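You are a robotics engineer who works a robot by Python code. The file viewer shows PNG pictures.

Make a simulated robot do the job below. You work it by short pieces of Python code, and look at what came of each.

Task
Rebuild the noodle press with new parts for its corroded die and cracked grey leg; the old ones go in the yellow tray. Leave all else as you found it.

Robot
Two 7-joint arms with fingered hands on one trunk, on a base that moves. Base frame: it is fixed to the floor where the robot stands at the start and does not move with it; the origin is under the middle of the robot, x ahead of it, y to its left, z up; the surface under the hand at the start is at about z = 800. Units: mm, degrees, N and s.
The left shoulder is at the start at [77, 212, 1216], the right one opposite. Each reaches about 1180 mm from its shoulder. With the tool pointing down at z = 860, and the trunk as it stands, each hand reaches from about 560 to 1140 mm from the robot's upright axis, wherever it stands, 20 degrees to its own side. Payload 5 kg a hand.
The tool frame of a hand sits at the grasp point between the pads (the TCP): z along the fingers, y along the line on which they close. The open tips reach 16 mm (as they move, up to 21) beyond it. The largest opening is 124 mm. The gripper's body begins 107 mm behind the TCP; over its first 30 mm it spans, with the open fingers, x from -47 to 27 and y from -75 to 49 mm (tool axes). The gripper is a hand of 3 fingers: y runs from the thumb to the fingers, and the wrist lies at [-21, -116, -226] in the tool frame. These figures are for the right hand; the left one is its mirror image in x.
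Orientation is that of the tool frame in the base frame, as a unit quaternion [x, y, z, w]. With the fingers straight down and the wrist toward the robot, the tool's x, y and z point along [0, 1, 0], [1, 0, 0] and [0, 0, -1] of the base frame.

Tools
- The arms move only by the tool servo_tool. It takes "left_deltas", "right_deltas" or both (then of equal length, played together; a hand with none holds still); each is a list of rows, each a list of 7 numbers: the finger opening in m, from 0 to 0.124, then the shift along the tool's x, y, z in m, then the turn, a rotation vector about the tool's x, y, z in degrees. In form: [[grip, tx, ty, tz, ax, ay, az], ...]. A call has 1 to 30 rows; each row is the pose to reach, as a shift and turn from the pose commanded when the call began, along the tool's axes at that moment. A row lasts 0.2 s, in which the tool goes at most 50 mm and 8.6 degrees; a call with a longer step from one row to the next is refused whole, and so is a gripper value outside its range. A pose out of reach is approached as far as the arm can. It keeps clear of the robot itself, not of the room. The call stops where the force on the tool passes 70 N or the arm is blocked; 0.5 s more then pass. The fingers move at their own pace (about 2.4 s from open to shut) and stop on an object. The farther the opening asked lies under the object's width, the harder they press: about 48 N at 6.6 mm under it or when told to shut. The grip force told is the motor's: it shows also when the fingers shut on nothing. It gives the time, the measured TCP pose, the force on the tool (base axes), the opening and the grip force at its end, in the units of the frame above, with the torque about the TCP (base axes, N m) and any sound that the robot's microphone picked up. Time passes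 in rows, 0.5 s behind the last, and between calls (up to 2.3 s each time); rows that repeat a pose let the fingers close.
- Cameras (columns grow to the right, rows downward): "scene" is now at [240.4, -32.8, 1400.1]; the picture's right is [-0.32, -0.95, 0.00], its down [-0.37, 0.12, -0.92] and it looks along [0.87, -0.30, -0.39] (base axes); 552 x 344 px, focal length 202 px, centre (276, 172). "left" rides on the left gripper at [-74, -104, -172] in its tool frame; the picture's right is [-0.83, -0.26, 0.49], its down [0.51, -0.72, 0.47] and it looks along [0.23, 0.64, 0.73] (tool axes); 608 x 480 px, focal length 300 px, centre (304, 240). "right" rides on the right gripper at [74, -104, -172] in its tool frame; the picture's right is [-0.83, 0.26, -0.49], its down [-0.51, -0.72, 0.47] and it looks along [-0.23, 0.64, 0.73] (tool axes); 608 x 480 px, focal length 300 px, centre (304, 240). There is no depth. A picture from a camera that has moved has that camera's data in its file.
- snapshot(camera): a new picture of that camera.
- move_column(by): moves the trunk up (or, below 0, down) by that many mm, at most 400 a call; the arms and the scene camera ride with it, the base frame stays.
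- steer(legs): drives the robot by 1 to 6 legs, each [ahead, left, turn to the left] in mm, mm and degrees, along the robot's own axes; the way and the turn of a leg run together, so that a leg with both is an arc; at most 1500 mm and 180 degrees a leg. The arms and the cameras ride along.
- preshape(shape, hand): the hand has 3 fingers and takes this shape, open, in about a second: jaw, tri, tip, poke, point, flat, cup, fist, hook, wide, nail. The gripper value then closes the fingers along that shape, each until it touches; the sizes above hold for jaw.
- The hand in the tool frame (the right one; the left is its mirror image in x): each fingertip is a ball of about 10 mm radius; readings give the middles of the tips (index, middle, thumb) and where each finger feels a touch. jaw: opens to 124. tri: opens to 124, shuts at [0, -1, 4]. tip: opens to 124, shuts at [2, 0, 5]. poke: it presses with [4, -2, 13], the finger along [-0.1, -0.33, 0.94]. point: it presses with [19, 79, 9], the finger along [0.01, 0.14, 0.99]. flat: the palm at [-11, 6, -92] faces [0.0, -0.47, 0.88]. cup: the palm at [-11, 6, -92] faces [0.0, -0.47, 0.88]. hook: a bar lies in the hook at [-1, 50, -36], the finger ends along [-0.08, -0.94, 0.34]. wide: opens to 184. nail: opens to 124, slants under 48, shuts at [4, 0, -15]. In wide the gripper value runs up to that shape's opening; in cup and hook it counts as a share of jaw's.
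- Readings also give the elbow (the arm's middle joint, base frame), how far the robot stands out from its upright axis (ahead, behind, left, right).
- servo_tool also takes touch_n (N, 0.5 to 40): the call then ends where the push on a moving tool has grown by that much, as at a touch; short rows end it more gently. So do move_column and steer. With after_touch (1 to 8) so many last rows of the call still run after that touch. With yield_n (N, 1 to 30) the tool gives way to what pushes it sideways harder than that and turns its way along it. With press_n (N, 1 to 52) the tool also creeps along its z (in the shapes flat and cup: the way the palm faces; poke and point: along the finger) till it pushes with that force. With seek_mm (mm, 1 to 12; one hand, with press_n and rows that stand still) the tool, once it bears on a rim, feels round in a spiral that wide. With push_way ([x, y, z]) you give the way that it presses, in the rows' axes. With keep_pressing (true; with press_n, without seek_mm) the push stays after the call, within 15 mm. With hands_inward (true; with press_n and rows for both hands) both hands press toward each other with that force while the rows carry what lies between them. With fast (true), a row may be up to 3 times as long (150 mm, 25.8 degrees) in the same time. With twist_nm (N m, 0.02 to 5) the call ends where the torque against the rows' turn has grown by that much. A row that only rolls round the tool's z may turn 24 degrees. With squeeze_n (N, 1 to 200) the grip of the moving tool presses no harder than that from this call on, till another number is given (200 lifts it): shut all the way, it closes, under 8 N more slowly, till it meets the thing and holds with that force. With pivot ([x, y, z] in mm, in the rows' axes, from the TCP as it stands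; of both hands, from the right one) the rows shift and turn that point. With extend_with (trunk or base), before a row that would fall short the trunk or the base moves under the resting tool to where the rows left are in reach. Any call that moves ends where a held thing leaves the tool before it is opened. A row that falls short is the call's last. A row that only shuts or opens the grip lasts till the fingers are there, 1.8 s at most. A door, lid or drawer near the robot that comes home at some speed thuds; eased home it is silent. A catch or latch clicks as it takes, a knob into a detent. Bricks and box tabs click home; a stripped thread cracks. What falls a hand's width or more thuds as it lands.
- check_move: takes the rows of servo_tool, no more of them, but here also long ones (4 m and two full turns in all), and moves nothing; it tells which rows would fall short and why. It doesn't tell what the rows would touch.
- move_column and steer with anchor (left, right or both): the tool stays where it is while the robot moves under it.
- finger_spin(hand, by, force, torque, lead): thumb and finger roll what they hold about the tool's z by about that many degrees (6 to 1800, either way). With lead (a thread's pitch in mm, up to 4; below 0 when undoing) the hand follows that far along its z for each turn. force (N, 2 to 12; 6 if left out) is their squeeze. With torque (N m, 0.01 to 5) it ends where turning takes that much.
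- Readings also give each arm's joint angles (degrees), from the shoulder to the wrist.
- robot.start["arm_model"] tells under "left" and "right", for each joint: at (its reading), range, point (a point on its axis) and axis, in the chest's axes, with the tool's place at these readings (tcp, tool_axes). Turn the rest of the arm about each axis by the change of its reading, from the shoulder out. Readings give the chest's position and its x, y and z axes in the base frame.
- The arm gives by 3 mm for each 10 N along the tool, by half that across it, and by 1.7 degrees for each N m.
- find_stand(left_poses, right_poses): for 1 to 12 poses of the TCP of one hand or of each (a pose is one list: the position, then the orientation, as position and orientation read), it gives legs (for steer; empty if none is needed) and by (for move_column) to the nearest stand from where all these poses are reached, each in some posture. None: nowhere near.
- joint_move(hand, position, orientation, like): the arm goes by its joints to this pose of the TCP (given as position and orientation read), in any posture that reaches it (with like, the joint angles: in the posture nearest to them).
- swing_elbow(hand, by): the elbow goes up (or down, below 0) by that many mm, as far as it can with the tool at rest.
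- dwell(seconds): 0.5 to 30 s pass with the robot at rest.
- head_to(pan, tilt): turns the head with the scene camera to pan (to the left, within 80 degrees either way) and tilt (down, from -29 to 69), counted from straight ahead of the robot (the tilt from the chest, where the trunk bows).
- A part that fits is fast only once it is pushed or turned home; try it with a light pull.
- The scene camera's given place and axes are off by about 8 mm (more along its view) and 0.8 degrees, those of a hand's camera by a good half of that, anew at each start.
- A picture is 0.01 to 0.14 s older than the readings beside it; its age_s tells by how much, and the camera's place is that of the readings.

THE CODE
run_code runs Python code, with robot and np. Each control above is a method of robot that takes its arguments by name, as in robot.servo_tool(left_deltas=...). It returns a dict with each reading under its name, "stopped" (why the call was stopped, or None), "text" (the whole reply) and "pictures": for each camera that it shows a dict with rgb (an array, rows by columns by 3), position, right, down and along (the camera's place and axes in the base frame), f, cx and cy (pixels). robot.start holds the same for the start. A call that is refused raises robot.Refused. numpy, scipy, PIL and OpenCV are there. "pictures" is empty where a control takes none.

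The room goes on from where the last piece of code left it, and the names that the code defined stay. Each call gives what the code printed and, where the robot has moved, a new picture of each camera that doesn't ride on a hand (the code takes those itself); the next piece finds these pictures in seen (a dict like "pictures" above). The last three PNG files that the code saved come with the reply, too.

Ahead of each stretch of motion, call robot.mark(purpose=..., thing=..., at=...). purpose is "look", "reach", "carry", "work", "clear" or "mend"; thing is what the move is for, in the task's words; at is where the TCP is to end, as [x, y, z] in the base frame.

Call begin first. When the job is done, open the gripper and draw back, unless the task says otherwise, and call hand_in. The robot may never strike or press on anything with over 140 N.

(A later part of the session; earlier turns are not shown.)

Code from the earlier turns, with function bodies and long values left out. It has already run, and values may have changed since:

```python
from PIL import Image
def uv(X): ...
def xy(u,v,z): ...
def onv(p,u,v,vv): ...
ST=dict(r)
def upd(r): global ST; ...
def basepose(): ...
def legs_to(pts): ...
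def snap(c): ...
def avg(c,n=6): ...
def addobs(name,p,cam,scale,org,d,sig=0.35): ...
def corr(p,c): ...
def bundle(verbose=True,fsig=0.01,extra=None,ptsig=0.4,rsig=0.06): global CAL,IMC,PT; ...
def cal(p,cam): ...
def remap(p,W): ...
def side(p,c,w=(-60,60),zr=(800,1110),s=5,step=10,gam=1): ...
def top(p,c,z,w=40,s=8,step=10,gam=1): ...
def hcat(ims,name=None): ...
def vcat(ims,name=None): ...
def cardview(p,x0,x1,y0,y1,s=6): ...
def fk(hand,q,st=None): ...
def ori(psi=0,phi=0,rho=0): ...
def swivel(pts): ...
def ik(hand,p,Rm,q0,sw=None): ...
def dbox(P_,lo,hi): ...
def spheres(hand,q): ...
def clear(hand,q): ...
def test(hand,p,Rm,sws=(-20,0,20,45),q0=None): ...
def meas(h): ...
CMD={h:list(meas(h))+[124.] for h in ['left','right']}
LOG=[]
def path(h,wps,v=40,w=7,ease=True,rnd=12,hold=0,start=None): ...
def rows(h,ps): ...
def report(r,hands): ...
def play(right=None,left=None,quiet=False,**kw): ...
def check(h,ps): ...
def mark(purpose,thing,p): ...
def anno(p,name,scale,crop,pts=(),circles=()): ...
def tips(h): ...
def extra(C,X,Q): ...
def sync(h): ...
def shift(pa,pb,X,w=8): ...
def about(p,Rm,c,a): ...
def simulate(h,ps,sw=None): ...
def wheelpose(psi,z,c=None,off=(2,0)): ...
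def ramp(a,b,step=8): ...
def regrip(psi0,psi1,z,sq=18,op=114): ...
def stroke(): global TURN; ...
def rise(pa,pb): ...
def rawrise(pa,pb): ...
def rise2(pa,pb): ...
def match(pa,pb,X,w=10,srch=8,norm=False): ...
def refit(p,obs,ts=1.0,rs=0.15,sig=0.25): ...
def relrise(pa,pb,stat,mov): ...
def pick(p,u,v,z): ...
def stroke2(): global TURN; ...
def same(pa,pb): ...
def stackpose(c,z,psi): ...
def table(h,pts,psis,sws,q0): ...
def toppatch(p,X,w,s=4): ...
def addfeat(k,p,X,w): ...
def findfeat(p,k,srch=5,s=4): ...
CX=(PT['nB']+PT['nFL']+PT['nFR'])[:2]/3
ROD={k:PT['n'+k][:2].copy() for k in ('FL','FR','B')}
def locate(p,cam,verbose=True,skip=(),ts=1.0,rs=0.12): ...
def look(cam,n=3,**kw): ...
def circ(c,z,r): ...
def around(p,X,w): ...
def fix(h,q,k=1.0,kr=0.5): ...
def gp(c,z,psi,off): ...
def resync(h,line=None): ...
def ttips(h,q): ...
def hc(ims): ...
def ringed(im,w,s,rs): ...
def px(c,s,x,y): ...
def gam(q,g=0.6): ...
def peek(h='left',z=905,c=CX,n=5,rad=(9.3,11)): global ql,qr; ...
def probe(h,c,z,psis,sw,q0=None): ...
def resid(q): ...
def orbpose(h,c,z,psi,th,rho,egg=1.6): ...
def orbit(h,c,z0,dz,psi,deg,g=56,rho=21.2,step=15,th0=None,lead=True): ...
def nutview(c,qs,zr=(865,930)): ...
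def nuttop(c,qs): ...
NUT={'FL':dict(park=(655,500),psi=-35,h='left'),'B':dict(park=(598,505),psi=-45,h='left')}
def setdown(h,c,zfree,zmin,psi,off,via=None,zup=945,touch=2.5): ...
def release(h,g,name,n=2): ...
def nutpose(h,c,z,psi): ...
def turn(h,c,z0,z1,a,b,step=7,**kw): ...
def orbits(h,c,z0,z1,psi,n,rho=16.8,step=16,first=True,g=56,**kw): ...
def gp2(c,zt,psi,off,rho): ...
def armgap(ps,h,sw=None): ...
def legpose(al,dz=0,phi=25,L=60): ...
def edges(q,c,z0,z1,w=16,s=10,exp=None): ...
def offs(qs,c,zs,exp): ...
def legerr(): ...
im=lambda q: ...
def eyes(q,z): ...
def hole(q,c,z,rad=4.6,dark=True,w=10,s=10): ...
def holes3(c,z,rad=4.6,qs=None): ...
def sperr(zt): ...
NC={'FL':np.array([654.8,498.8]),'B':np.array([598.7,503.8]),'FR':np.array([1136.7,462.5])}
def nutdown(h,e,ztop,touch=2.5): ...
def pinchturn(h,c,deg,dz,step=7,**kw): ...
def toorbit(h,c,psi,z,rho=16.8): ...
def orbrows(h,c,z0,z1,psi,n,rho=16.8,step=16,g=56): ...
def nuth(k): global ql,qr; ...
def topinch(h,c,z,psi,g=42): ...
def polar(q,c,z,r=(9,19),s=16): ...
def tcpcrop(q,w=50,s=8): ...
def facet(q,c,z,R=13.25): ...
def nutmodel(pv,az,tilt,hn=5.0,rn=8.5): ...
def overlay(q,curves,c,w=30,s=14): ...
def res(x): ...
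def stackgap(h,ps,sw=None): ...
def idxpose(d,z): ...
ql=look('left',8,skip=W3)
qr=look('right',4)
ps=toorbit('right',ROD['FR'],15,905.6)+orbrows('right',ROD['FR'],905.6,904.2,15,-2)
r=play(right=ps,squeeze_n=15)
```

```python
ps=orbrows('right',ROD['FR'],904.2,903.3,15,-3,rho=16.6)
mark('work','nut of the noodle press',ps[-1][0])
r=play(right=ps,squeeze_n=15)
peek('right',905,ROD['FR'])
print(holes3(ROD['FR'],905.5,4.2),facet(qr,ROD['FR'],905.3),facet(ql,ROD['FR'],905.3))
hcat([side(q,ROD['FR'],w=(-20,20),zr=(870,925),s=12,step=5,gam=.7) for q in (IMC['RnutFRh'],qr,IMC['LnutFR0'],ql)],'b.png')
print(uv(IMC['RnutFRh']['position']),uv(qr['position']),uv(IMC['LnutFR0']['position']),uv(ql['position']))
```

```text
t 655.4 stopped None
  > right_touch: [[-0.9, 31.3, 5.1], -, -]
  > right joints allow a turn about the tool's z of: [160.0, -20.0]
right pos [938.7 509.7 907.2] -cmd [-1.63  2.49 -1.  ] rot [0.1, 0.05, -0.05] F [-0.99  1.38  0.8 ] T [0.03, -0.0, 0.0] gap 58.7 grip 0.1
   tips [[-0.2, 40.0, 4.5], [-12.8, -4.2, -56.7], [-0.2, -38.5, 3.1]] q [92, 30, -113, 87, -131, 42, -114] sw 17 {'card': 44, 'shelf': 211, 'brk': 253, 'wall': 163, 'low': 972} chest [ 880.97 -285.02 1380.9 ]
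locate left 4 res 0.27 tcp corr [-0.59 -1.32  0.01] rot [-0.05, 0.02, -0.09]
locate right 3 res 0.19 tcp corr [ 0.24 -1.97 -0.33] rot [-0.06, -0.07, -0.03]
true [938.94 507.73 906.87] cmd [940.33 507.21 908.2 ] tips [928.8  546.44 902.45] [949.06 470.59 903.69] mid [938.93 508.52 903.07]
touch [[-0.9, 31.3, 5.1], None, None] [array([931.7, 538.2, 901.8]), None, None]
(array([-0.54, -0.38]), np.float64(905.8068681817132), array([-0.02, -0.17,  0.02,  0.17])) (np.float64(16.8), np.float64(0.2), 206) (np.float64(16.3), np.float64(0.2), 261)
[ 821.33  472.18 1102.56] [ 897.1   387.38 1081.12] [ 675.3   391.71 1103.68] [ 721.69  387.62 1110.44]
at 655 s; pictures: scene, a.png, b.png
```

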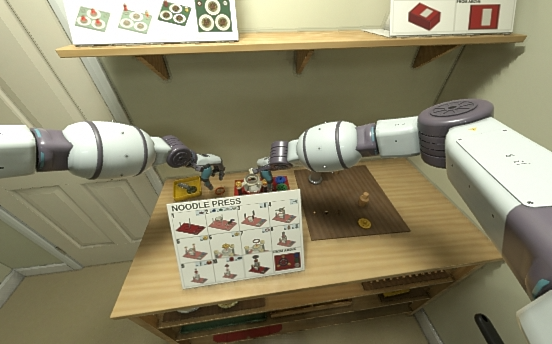

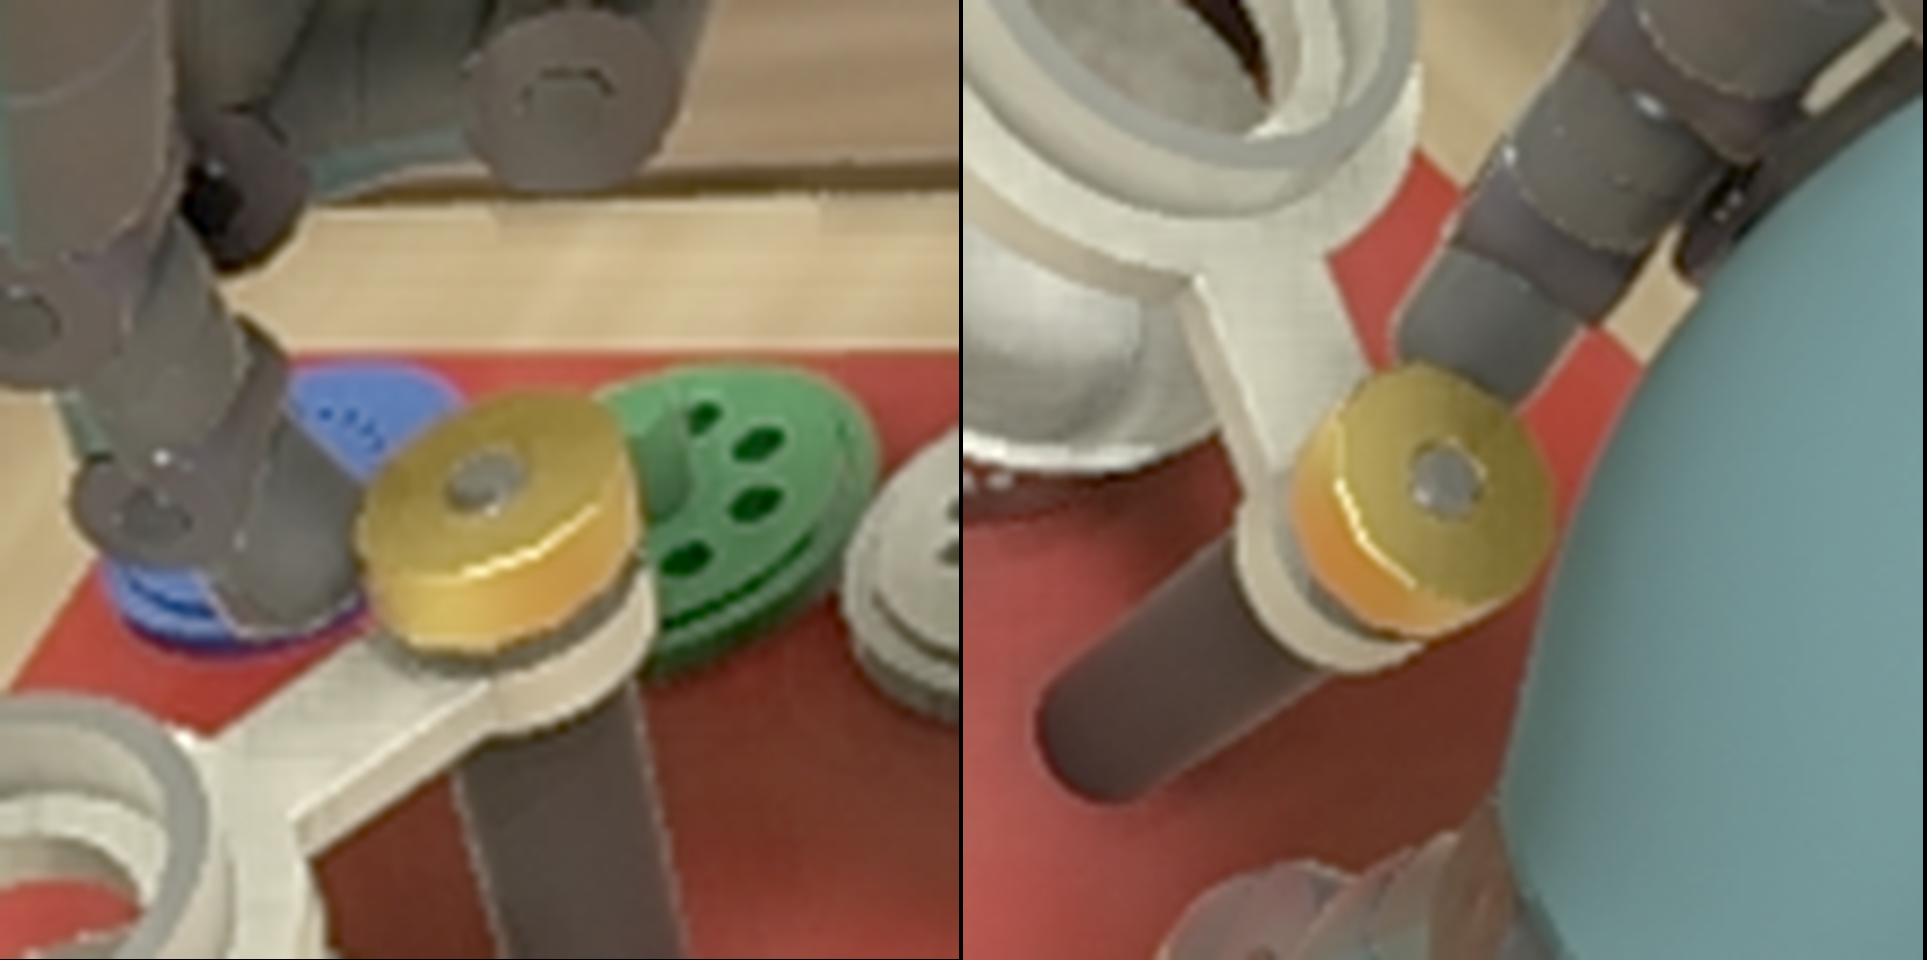

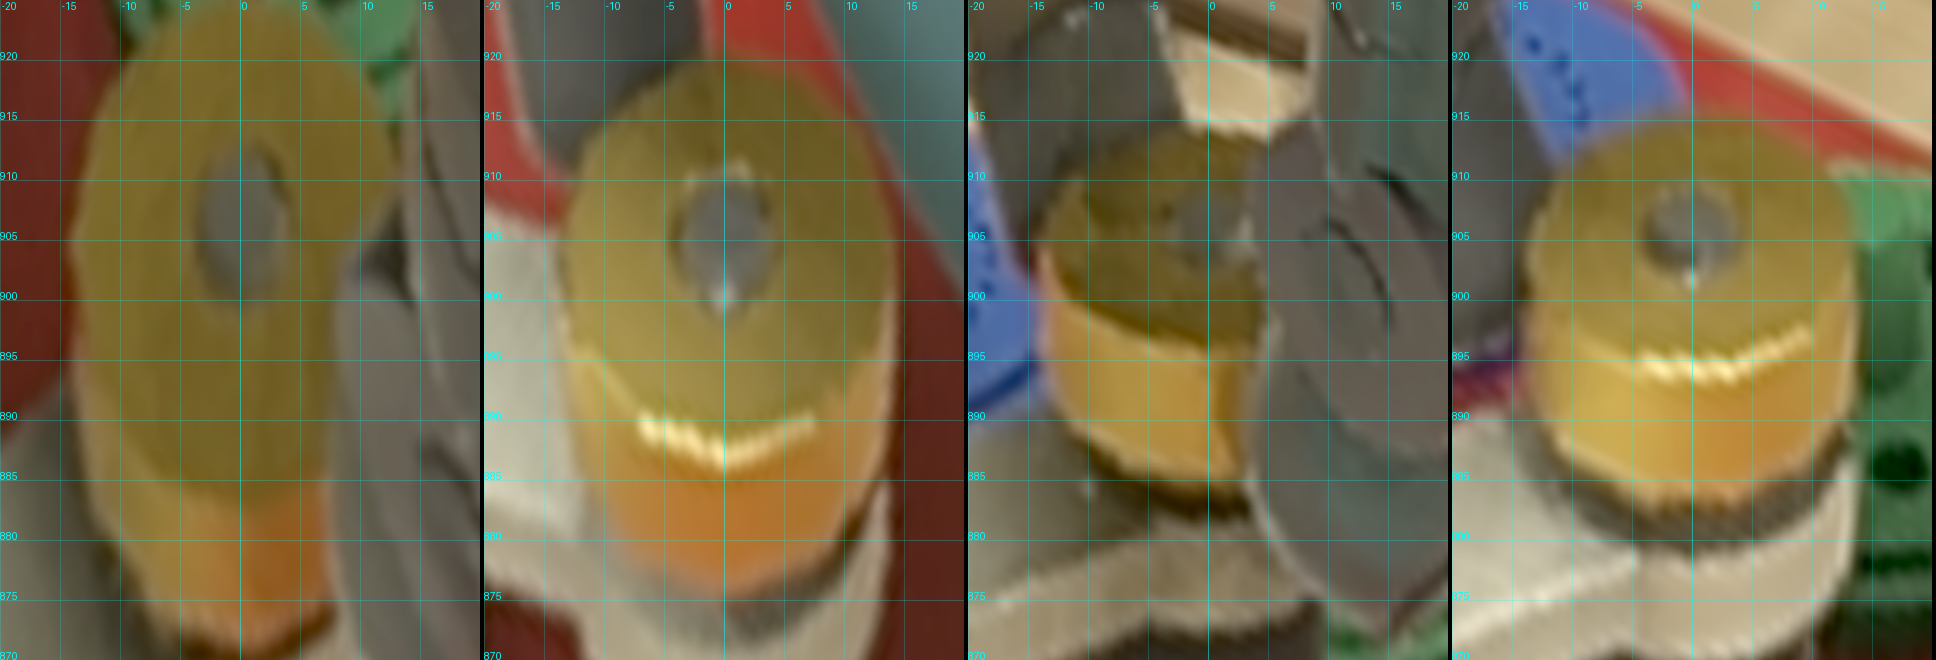

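```python
ps=topinch('right',ROD['FR'],906.0,10)
mark('work','nut of the noodle press',ps[-1][0])
r=play(right=ps,squeeze_n=14,quiet=True)
r=play(right=[nutpose('right',ROD['FR'],906.0,a)+(0,) for a in ramp(10,-10,4)],twist_nm=0.17)
peek('right',905,ROD['FR'])
print(facet(qr,ROD['FR'],905.3),facet(ql,ROD['FR'],905.3))
hcat([top(q,ROD['FR'],905.3,w=20,s=16,step=5,gam=.7) for q in (qr,ql)],'b.png')
```

```text
t 660.3 stopped stopped in row 5 (right hand): the torque grew by the amount asked; the commanded pose is now the measured one
  > right_touch: [[-0.5, 12.5, 5.0], -, [-0.7, -14.9, 2.6]]
  > right joints allow a turn about the tool's z of: [120.0, -40.0]
  > stopped in row 5 (right hand): the torque grew by the amount asked; the commanded pose is now the measured one
right pos [932.25 529.59 906.  ] -cmd [-3.74  2.16  0.  ] rot [0.06, 0.25, 6.65] F [-3.63  1.45 -0.3 ] T [0.04, 0.0, 0.05] gap 20.7 grip 14.0
   tips [[2.1, 16.8, 5.0], [-12.4, -1.4, -71.2], [1.9, -22.7, 3.0]] q [90, 26, -111, 83, -134, 54, -96] sw 15 {'card': 52, 'shelf': 208, 'brk': 249, 'wall': 144, 'low': 971} chest [ 881.14 -285.76 1381.6 ]
locate left 3 res 0.06 tcp corr [ 0.7  -0.81 -0.2 ] rot [0.01, 0.06, -0.01]
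locate right 3 res 0.10 tcp corr [-0.68 -0.99 -0.08] rot [-0.03, -0.06, -0.01]
true [931.57 528.6  905.92] cmd [935.99 527.42 906.  ] tips [930.43 545.49 900.94] [928.33 506.05 902.92] mid [929.38 525.77 901.93]
touch [[-0.5, 12.5, 5.0], None, [-0.7, -14.9, 2.6]] [array([932.8, 541. , 900.9]), None, array([931.4, 513.7, 903.3])]
(np.float64(12.7), np.float64(0.13), 139) (np.float64(14.8), np.float64(0.19), 199)
at 660 s; pictures: scene, a.png, b.png
```

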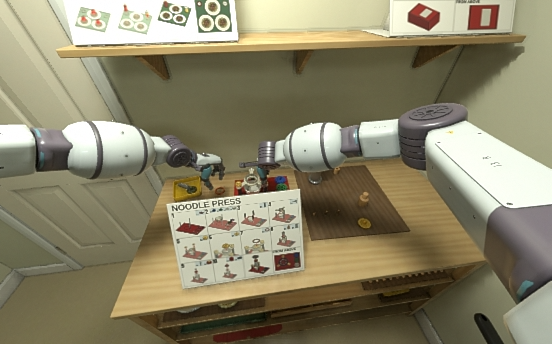

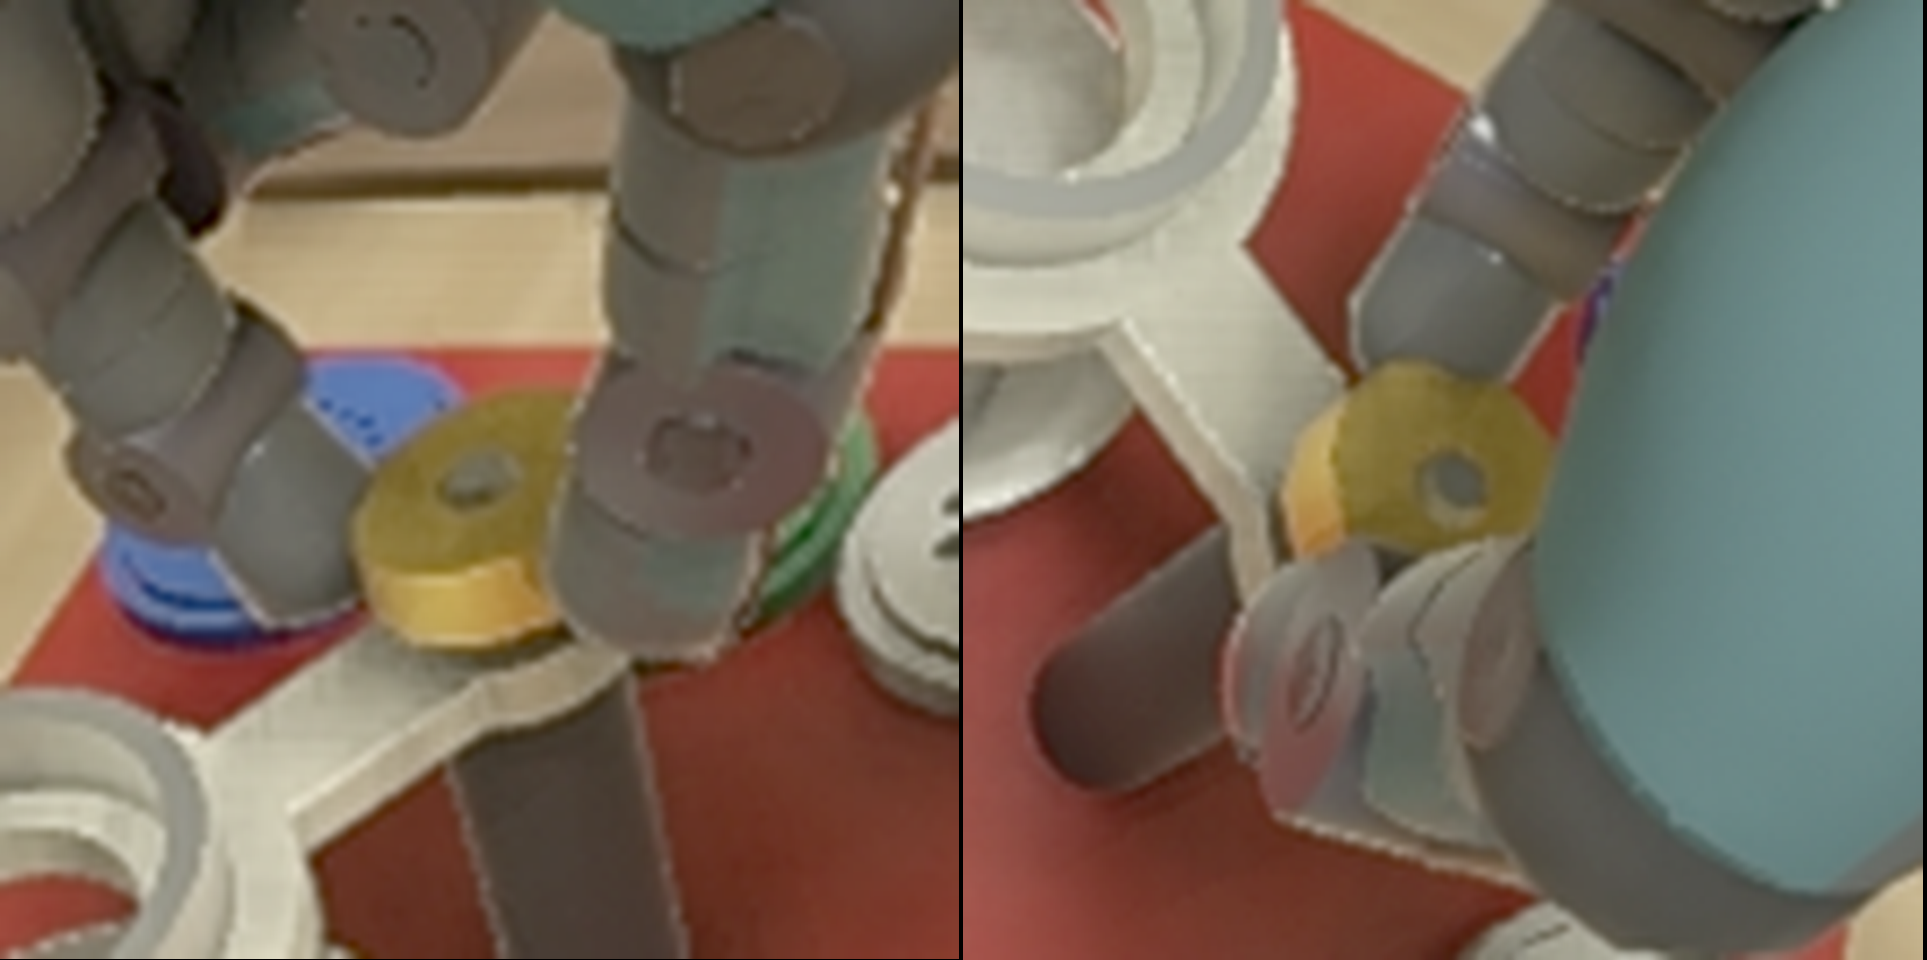

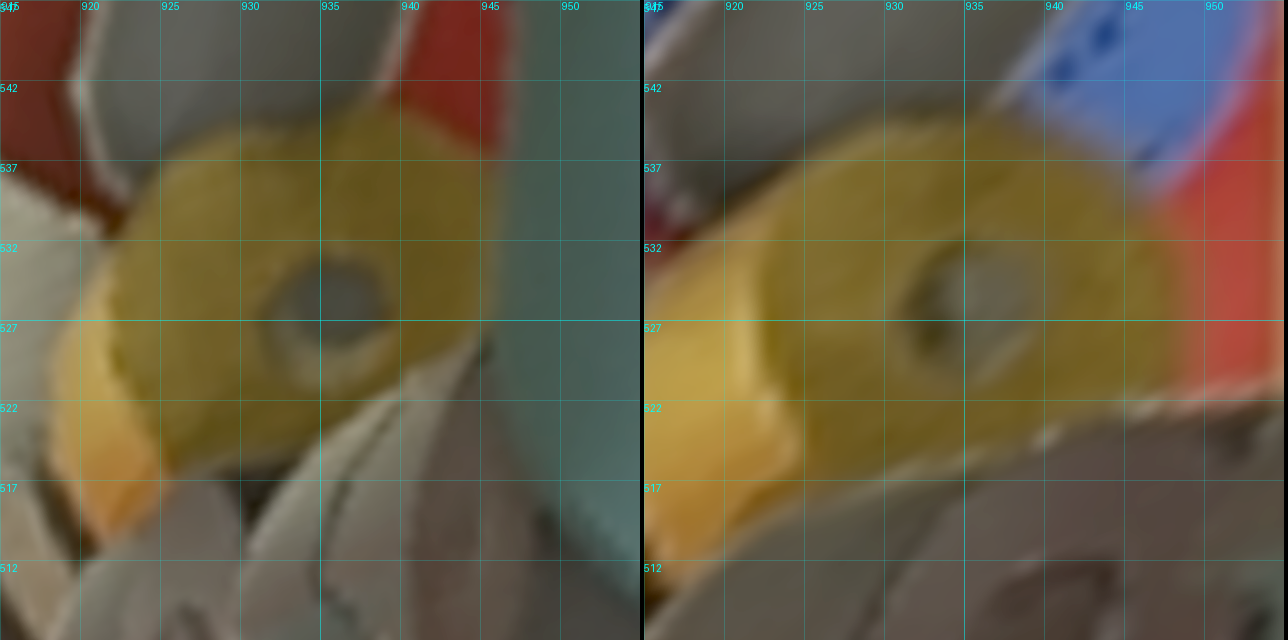

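```python
sync('right');p0,R0,_=CMD['right'];R0=ori(-3.3)
mark('clear','nut of the noodle press',(1035,540,955))
r=play(right=[(p0,R0,48)],quiet=True)
psr=path('right',[((p0[0]+1,p0[1],932),R0,50,12),((1030,545,955),ori(20),44,25)],rnd=8)
pl,Rl=nutpose('left',NC['B'],843,-45)
psl=path('left',[((pl[0]+10,pl[1],900),Rl,44,28),(pl,Rl,44,16)],rnd=8)
simulate('left',psl);simulate('right',psr)
mark('reach','nut of the noodle press',pl)
r=play(left=psl,right=psr,squeeze_n=7)
ql=look('left',5);qr=look('right',6)
print(facet(qr,ROD['FR'],905.3),facet(qr,ROD['FL'],905.3))
c=NC['B']+hole(ql,NC['B'],815.5,4.2);print(ql['true'],c)
hcat([anno(gam(ql),None,5,around(ql,(*NC['B'],815),80)),Image.fromarray(qr['rgb']).resize((1013,800),Image.LANCZOS)],'a.png')
```

```text
left n 10 worst {'card': 55, 'shelf': 179, 'brk': 222, 'wall': 160, 'low': 907} ikerr 0.0 qend [  90.   43. -119.   72.  124.  -22.  -40.]
right n 8 worst {'card': 53, 'shelf': 177, 'brk': 207, 'wall': 128, 'low': 974} ikerr 0.0 qend [  93.   38. -109.   83. -116.   37. -138.]
t 663.5 stopped None
  > left joints allow a turn about the tool's z of: [80.0, 0.0]
  > right joints allow a turn about the tool's z of: [160.0, -10.0]
right pos [1031.69  543.85  955.  ] -cmd [ 1.69 -1.15  0.  ] rot [0.31, -0.1, -0.3] F [ 0.78 -0.05  0.7 ] T [-0.02, -0.03, -0.02] gap 45.7 grip 0.0
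   tips [[1.3, 32.1, 4.9], [-12.9, -3.6, -57.1], [0.1, -32.9, 3.5]] q [96, 37, -114, 84, -116, 35, -135] sw 19 {'card': 108, 'shelf': 172, 'brk': 208, 'wall': 129, 'low': 1020} chest [ 881.72 -286.57 1380.9 ]
left pos [597.65 504.77 844.5 ] -cmd [-0.56  0.05  1.5 ] rot [0.11, -0.01, 0.29] F [-0.57  0.45 -0.6 ] T [-0.01, -0.02, -0.02] gap 44.6 grip 0.0
   tips [[-1.3, 31.4, 4.9], [13.4, -4.2, -56.9], [-0.1, -33.2, 3.9]] q [84, 45, -109, 72, 112, -26, -34] sw 19 {'card': 75, 'shelf': 267, 'brk': 324, 'wall': 171, 'low': 907} chest [ 881.72 -286.57 1380.9 ]
locate left 3 res 0.06 tcp corr [-0.06 -0.88 -0.59] rot [-0.02, 0.06, 0.03]
locate right 7 res 0.10 tcp corr [ 0.27 -1.6  -1.44] rot [-0.05, -0.08, -0.08]
(np.float64(16.7), np.float64(0.23), 265) (np.float64(10.2), np.float64(0.11), 273)
[597.59 503.89 843.91] [598.  503.5]
at 663 s; pictures: scene, a.png
```

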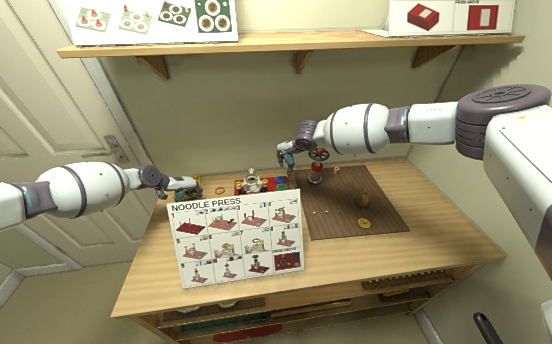

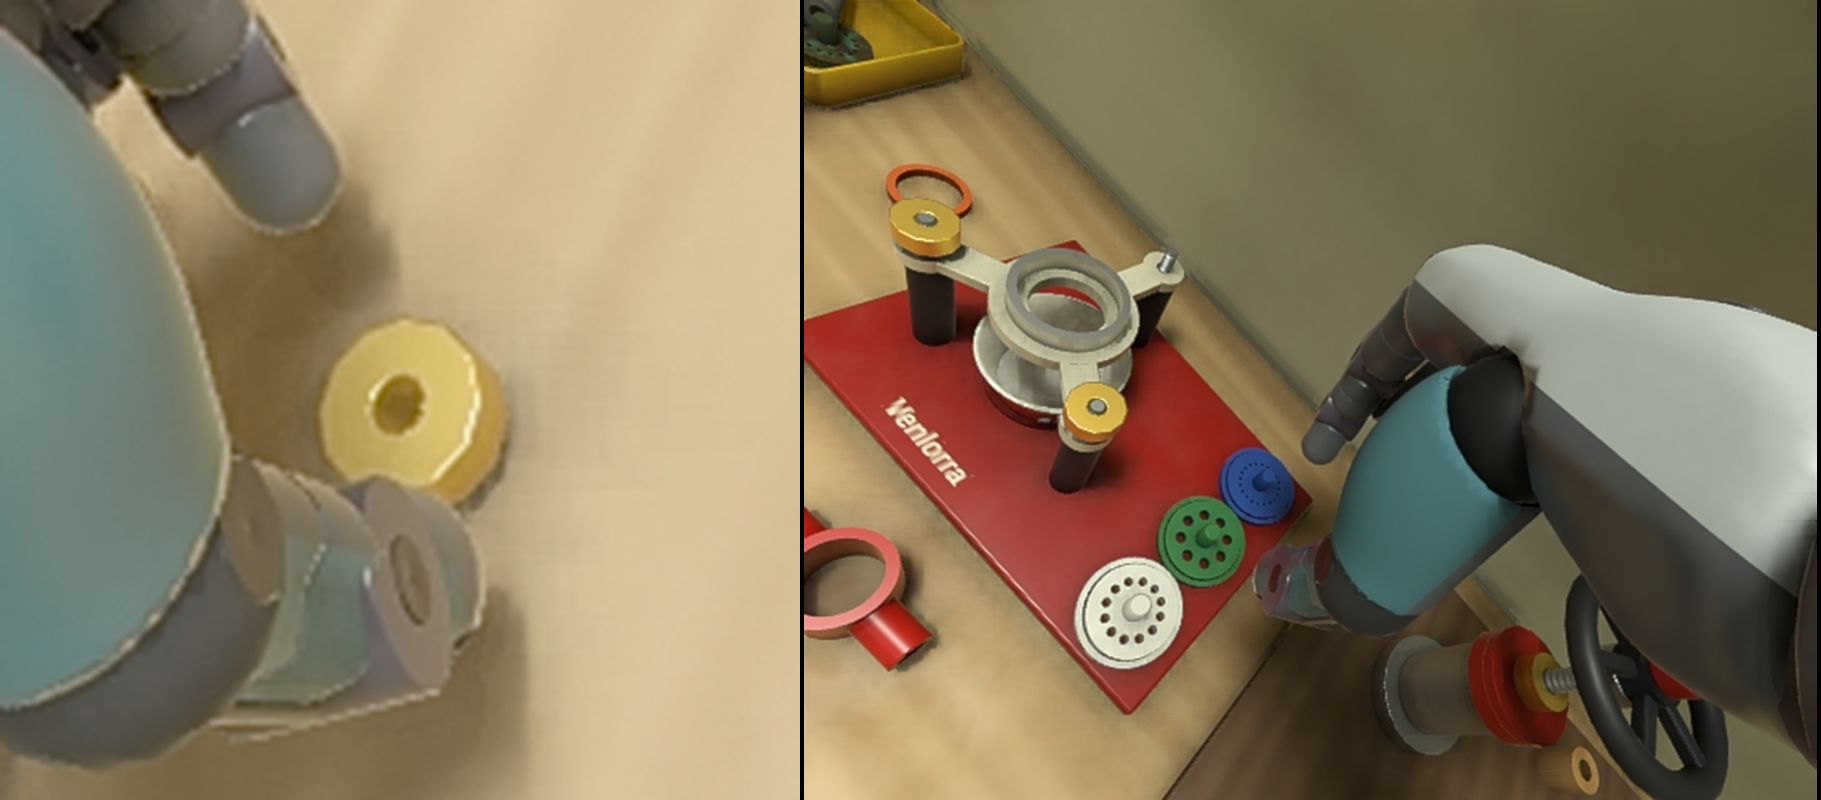

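```python
NC['B']=c;fix('left',ql,0.8)
pl,Rl=nutpose('left',NC['B'],817.8,-45)
mark('reach','nut of the noodle press',pl)
r=play(left=path('left',[(pl+[0,0,10],Rl,40,8),(pl,Rl,39,5)],rnd=4),touch_n=3)
ql=look('left',5);T=ttips('left',ql);c=NC['B']+hole(ql,NC['B'],815.5,4.2);o=ql['R'].T@(np.r_[c,815.5]-ql['true']);print('true',ql['true'],'mid',(T[0]+T[2])/2,'nut',c,'in tool',o)
anno(gam(ql),None,8,around(ql,(*NC['B'],815),50)).save('a.png')
```

```text
t 665.1 stopped None
  > left joints allow a turn about the tool's z of: [70.0, 0.0]
left pos [599.03 504.9  817.6 ] -cmd [ 1.53  0.48 -0.2 ] rot [0.11, -0.01, -0.12] F [0.02 0.14 0.1 ] T [-0.02, 0.02, 0.03] gap 40.1 grip 0.1
   tips [[-0.7, 30.2, 5.3], [13.4, -4.2, -56.9], [0.0, -30.3, 4.2]] q [80, 44, -107, 69, 113, -26, -37] sw 18 {'card': 88, 'shelf': 286, 'brk': 342, 'wall': 170, 'low': 881} chest [ 881.49 -286.25 1380.9 ]
locate left 3 res 0.05 tcp corr [ 0.44 -1.25 -0.49] rot [0.01, 0.07, 0.03]
true [599.47 503.65 817.11] mid [599.68 503.37 812.36] nut [597.5 503.5] in tool [ 1.28 -1.5   1.61]
at 665 s; pictures: scene, a.png
```

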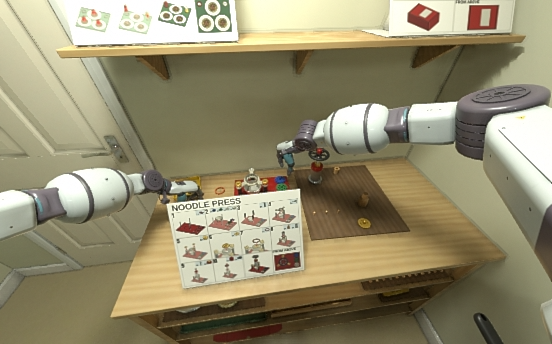

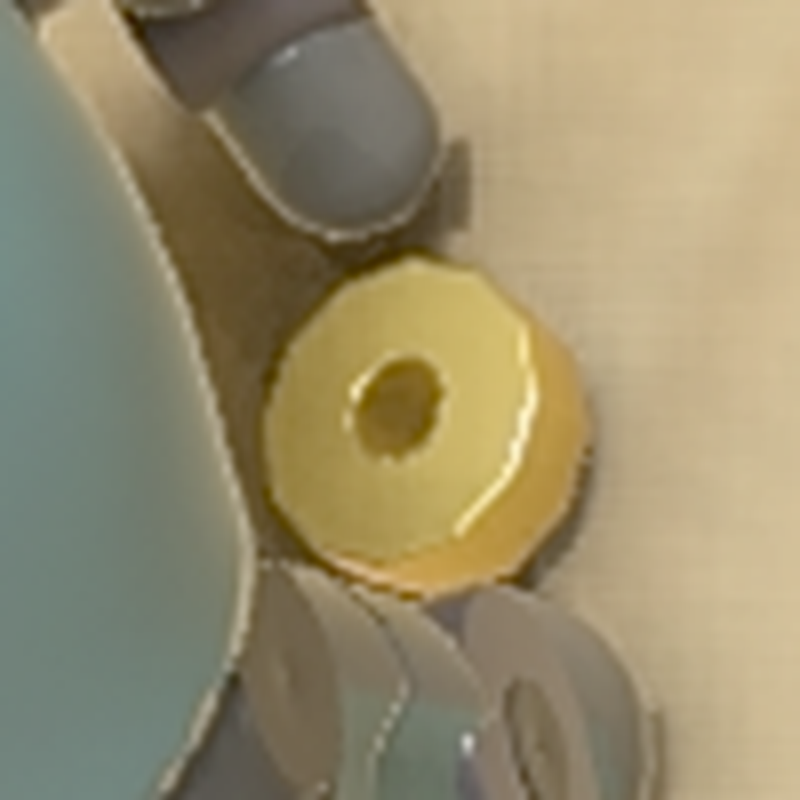

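```python
Rl=CMD['left'][1];pl=CMD['left'][0]+Rl@np.array([1.4,-0.7,0])
r=play(left=[(pl,Rl,39),(pl,Rl,0),(pl,Rl,0)],squeeze_n=7)
ql=look('left',4);c=NC['B']+hole(ql,NC['B'],815.0,4.2);o=ql['R'].T@(np.r_[c,815.0]-ql['true']);print(ql['true'],o);NUT['B']['grip']=ql
assert ST['left_touch'][0] is not None and ST['left_touch'][2] is not None and 15<ST['left_finger_gap']<27
p1,R1=gp(ROD['B'],924.5+o[2],-50,o[:2])
ps=path('left',[((pl[0],pl[1],850),Rl,0,14),((pl[0]+50,pl[1]+25,940),Rl,0,36),((p1[0]-25,p1[1]-8,950),R1,0,40),((p1[0],p1[1],940),R1,0,16),(p1,R1,0,8)],rnd=8)
simulate('left',ps);g=armgap(ps,'left');assert g>15
mark('carry','nut of the noodle press',p1)
r=play(left=ps)
peek('left',915,ROD['B'])
e=holes3(ROD['B'],ql['true'][2]-o[2],4.2);print(e)
nutview(ROD['B'],[ql,qr],(885,945))
```

```text
t 666.8 stopped None
  > left_mean force: [-0.27, -0.03, 0.3]
  > left_touch: [[-1.5, 13.9, 5.8], -, [-0.2, -11.4, 2.9]]
  > right_mean force: [0.02, 0.35, 0.09]
  > left joints allow a turn about the tool's z of: [70.0, 0.0]
left pos [597.16 505.28 818.9 ] -cmd [1.14 0.36 1.1 ] rot [0.11, -0.01, -0.12] F [-0.48  1.01  0.6 ] T [-0.03, 0.01, 0.0] gap 22.9 grip 7.5
   tips [[-2.5, 21.5, 5.2], [13.9, -4.9, -62.5], [0.6, -19.8, 2.9]] q [80, 44, -106, 69, 113, -26, -38] sw 18 {'card': 89, 'shelf': 286, 'brk': 342, 'wall': 170, 'low': 881} chest [ 881.57 -286.19 1380.9 ]
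locate left 3 res 0.12 tcp corr [ 0.3  -1.58 -0.83] rot [0.0, 0.09, 0.04]
[597.46 503.7  818.07] [-0.94  1.66  3.08]
left n 16 worst {'card': 66, 'shelf': 136, 'brk': 172, 'wall': 42, 'low': 887} ikerr 0.0 qend [  89.   13. -110.   45.  120.  -36.  -32.]
gap to other arm 101
t 670.4 stopped None
  > left_touch: [[-2.5, 13.6, 5.0], -, [0.1, -11.8, 5.1]]
  > left joints allow a turn about the tool's z of: [20.0, -10.0]
left pos [878.06 633.28 928.2 ] -cmd [ 2.99 -0.28  0.62] rot [0.23, -0.03, 0.42] F [ 0.18 -1.1  -0.9 ] T [-0.01, 0.0, 0.03] gap 19.9 grip 6.9
   tips [[-3.1, 20.5, 4.8], [13.0, -3.4, -70.6], [-0.3, -19.6, 3.9]] q [87, 14, -104, 45, 113, -37, -30] sw 12 {'card': 106, 'shelf': 160, 'brk': 200, 'wall': 44, 'low': 990} chest [ 879.89 -287.28 1380.4 ]
locate left 4 res 0.12 tcp corr [ 1.41 -1.54  0.5 ] rot [0.04, 0.08, -0.05]
locate right 7 res 0.06 tcp corr [-0.28 -1.97  0.02] rot [-0.03, -0.13, -0.06]
true [879.47 631.73 928.7 ] cmd [875.06 633.55 927.58] tips [897.08 642.68 923.96] [864.74 618.81 924.75] mid [880.91 630.75 924.35]
touch [[-2.5, 13.6, 5.0], None, [0.1, -11.8, 5.1]] [array([891.4, 638.7, 923.7]), None, array([870.4, 624.2, 923.6])]
(array([ 2.34, -1.43]), np.float64(923.2086675703607), array([-0., -0.,  0.,  0.]))
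at 670 s; pictures: scene, a.png, b.png
```

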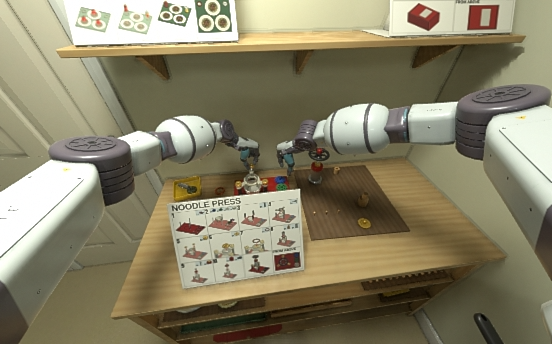

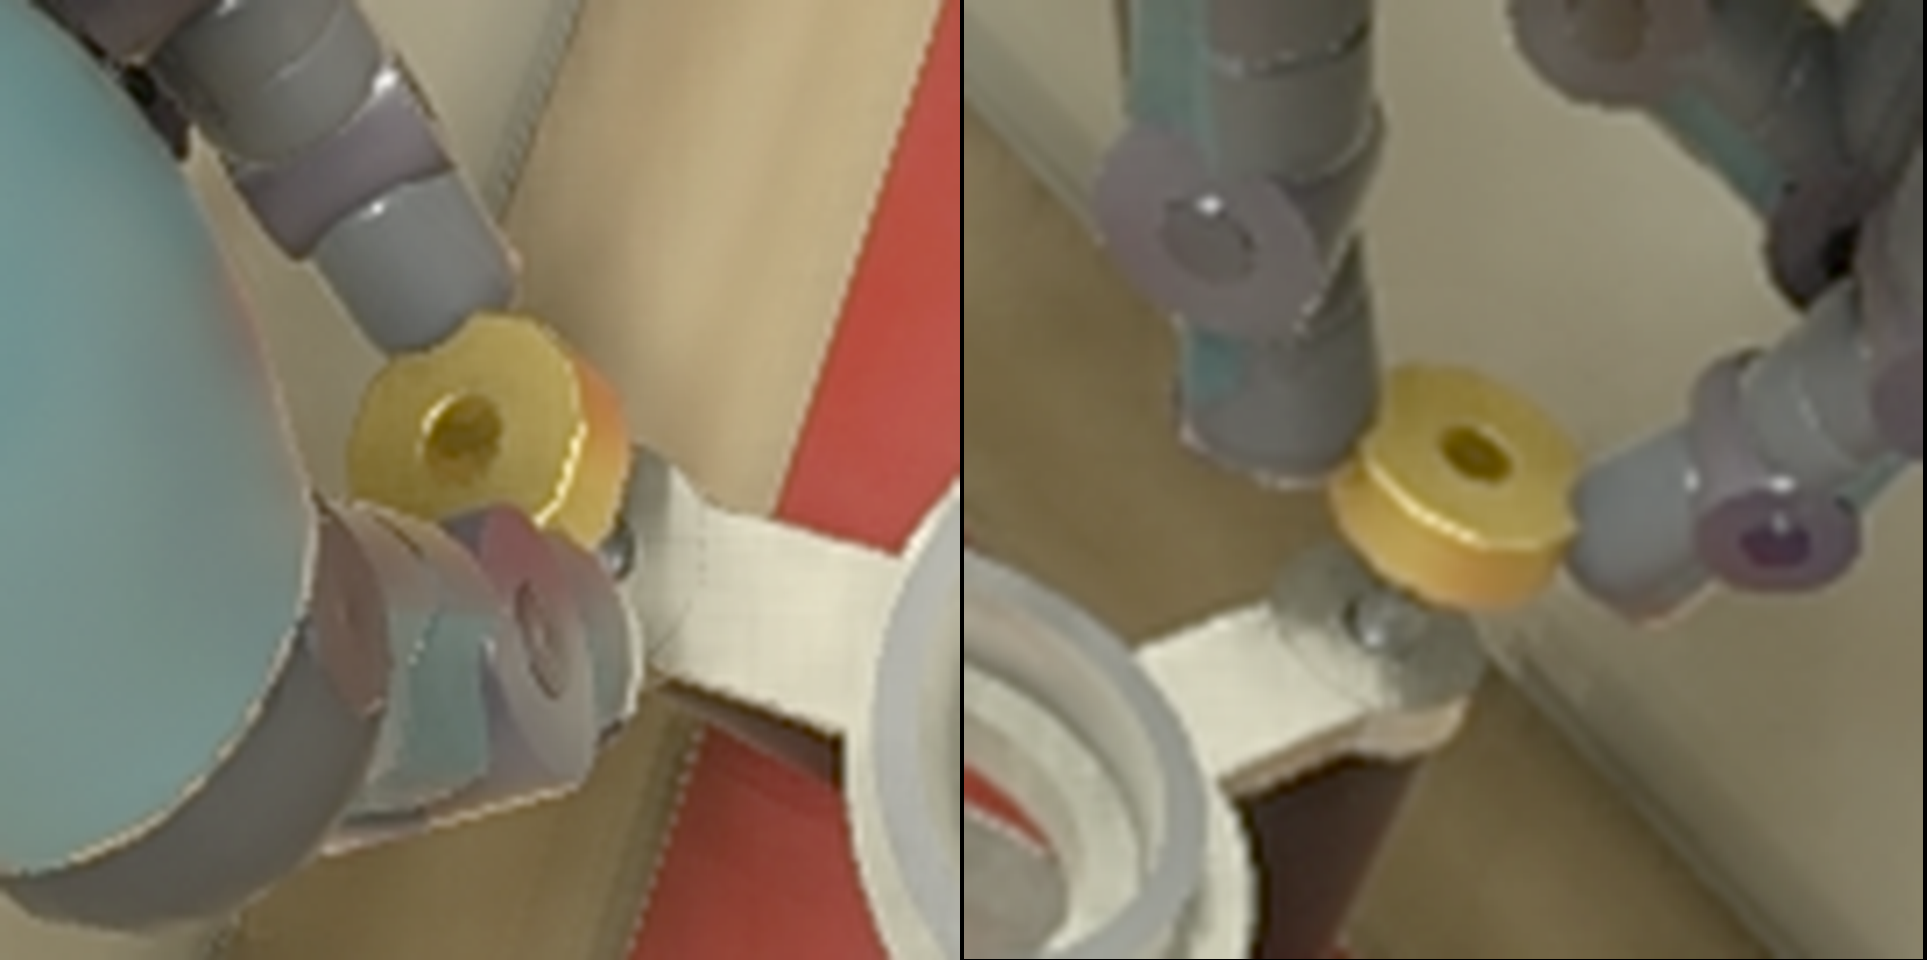

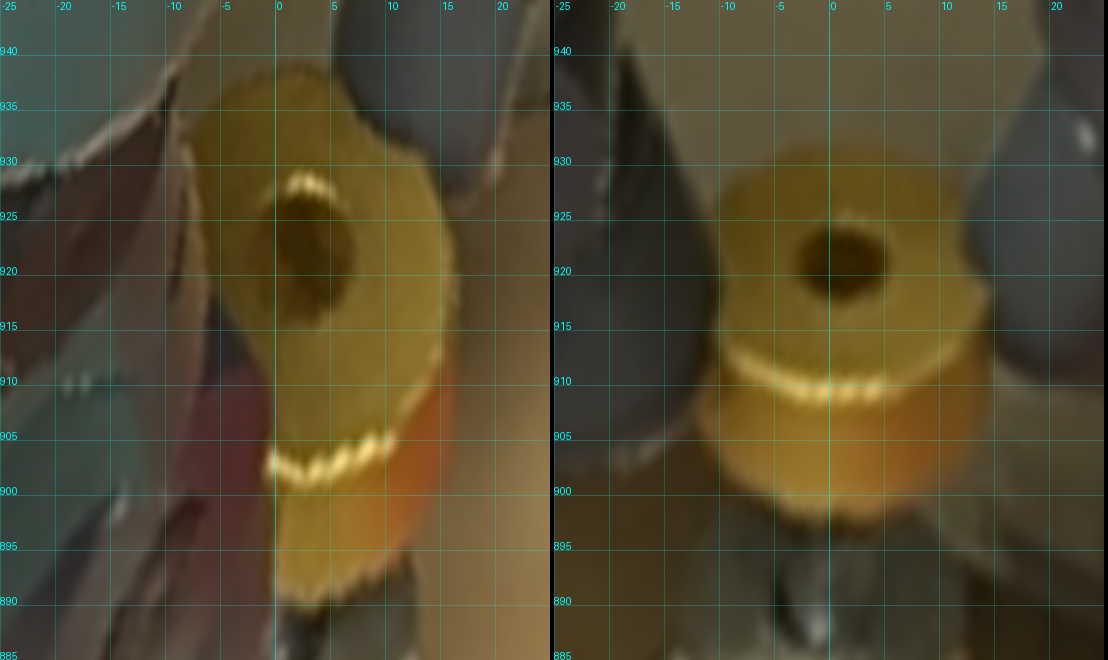

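```python
ql=look('left',8);qr=look('right',8)
print('eye',hole(qr,ROD['B'],890,12.5,w=18),hole(ql,ROD['B'],890,12.5,w=18))
for zz in (923,925): print(zz,holes3(ROD['B'],zz,4.2),holes3(ROD['B'],zz,4.0))
print('FL',hole(qr,ROD['FL'],905.5,4.1),hole(ql,ROD['FL'],905.5,4.1),'FR',hole(qr,ROD['FR'],905.5,4.1),hole(ql,ROD['FR'],905.5,4.1))
print('seat',hole(qr,CX,902.5,25.5,w=32),hole(ql,CX,902.5,25.5,w=32),hole(qr,CX,902.5,29.5,w=36),hole(ql,CX,902.5,29.5,w=36))
print(uv(ql['position']),uv(qr['position']))
hcat([ringed(top(q,ROD['B'],890,w=20,s=14,step=4,gam=.6),20,14,(4,12.5)) for q in (ql,qr)]+[Image.fromarray(ql['rgb'])],'a.png')
```

```text
locate left 4 res 0.12 tcp corr [ 1.41 -1.54  0.5 ] rot [0.04, 0.08, -0.05]
locate right 7 res 0.06 tcp corr [-0.28 -1.97  0.02] rot [-0.03, -0.13, -0.06]
eye [-0.2 -1.1] [-1.8 -2.9]
923 (array([ 2.43, -1.51]), np.float64(923.127082372253), array([-0.05, -0.12,  0.05,  0.12])) (array([ 2.8 , -2.09]), np.float64(923.7210722472195), array([-0.07, -0.17,  0.07,  0.17]))
925 (array([ 2.4 , -1.51]), np.float64(923.1157665361303), array([-0.04, -0.09,  0.04,  0.09])) (array([ 2.69, -1.9 ]), np.float64(923.5502619898834), array([-0.07, -0.16,  0.07,  0.16]))
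FL [0.5 0.3] [ 3.4 -3.9] FR [0.4 0.3] [-0.1  0.7]
seat [-0.3 -0.5] [-0.1 -0.5] [-0.6 -0.5] [-2.5  3. ]
[ 846.02  508.46 1096.51] [ 999.91  418.   1128.84]
at 670 s; pictures: a.png
```

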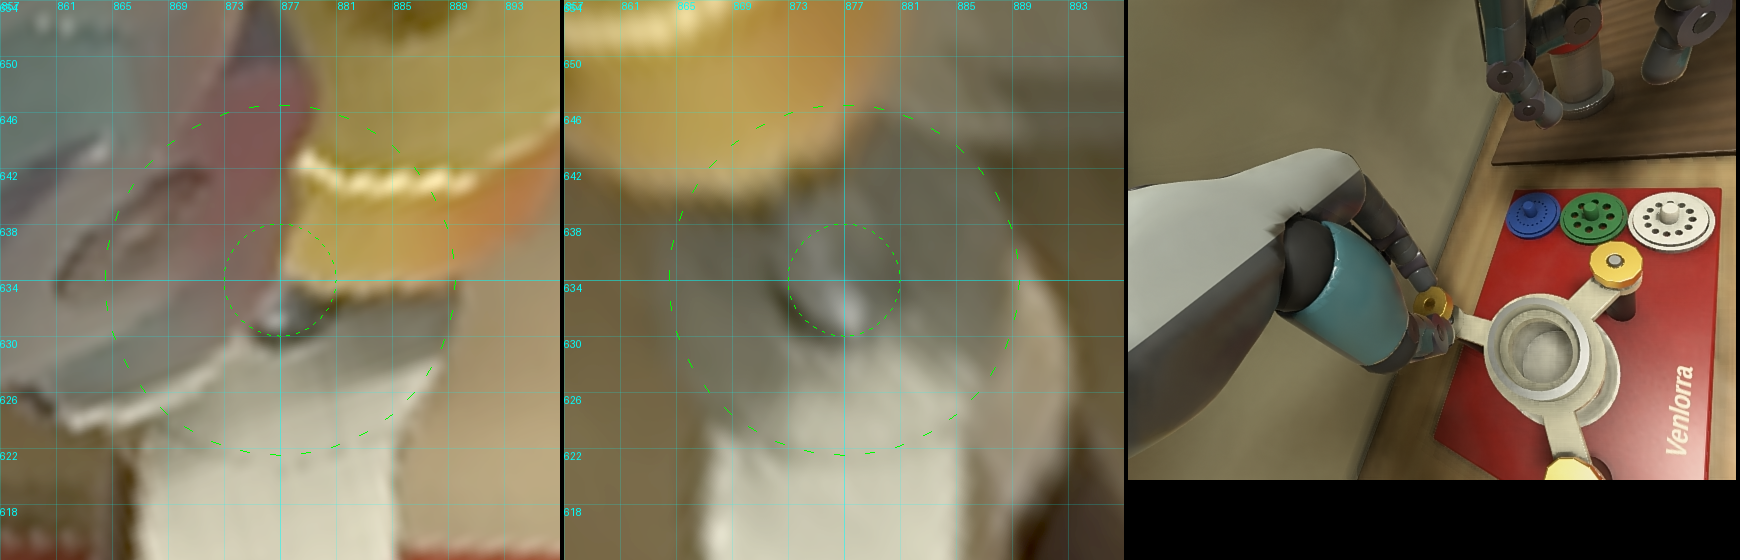

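```python
p0,R0,_=CMD['left'];p1=p0+[-2.3,1.4,-0.6]
mark('carry','nut of the noodle press',p1-[0,0,13])
r=play(left=[((p0+p1)/2,R0,0),(p1,R0,0)])
peek('left',915,ROD['B'])
e=holes3(ROD['B'],922.5,4.2);print(e)
nutview(ROD['B'],[ql,qr],(885,945))
```

```text
t 671.2 stopped None
  > left_touch: [[-1.9, 14.3, 4.6], -, [-0.2, -11.2, 4.1]]
  > left joints allow a turn about the tool's z of: [20.0, -10.0]
left pos [874.16 635.77 926.3 ] -cmd [ 1.4   0.82 -0.68] rot [0.11, -0.01, 0.42] F [ 0.42 -0.07 -1.2 ] T [0.01, 0.01, 0.03] gap 19.9 grip 7.1
   tips [[-3.1, 20.5, 4.8], [13.0, -3.4, -70.6], [-0.3, -19.6, 3.9]] q [87, 14, -104, 45, 113, -38, -30] sw 12 {'card': 105, 'shelf': 161, 'brk': 200, 'wall': 42, 'low': 990} chest [ 880.21 -287.05 1380.4 ]
locate left 4 res 0.12 tcp corr [ 0.82 -0.04 -0.47] rot [0.0, -0.0, -0.04]
locate right 7 res 0.06 tcp corr [-0.22 -2.02 -0.07] rot [-0.04, -0.13, -0.06]
true [874.98 635.73 925.83] cmd [872.76 634.95 926.98] tips [892.6  646.67 921.06] [860.25 622.8  921.9 ] mid [876.43 634.73 921.48]
touch [[-1.9, 14.3, 4.6], None, [-0.2, -11.2, 4.1]] [array([887.1, 643.6, 921.2]), None, array([866.6, 628.3, 921.7])]
(array([-0.91,  0.29]), np.float64(922.4555778746361), array([-0.02, -0.04,  0.02,  0.04]))
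at 671 s; pictures: scene, a.png, b.png
```

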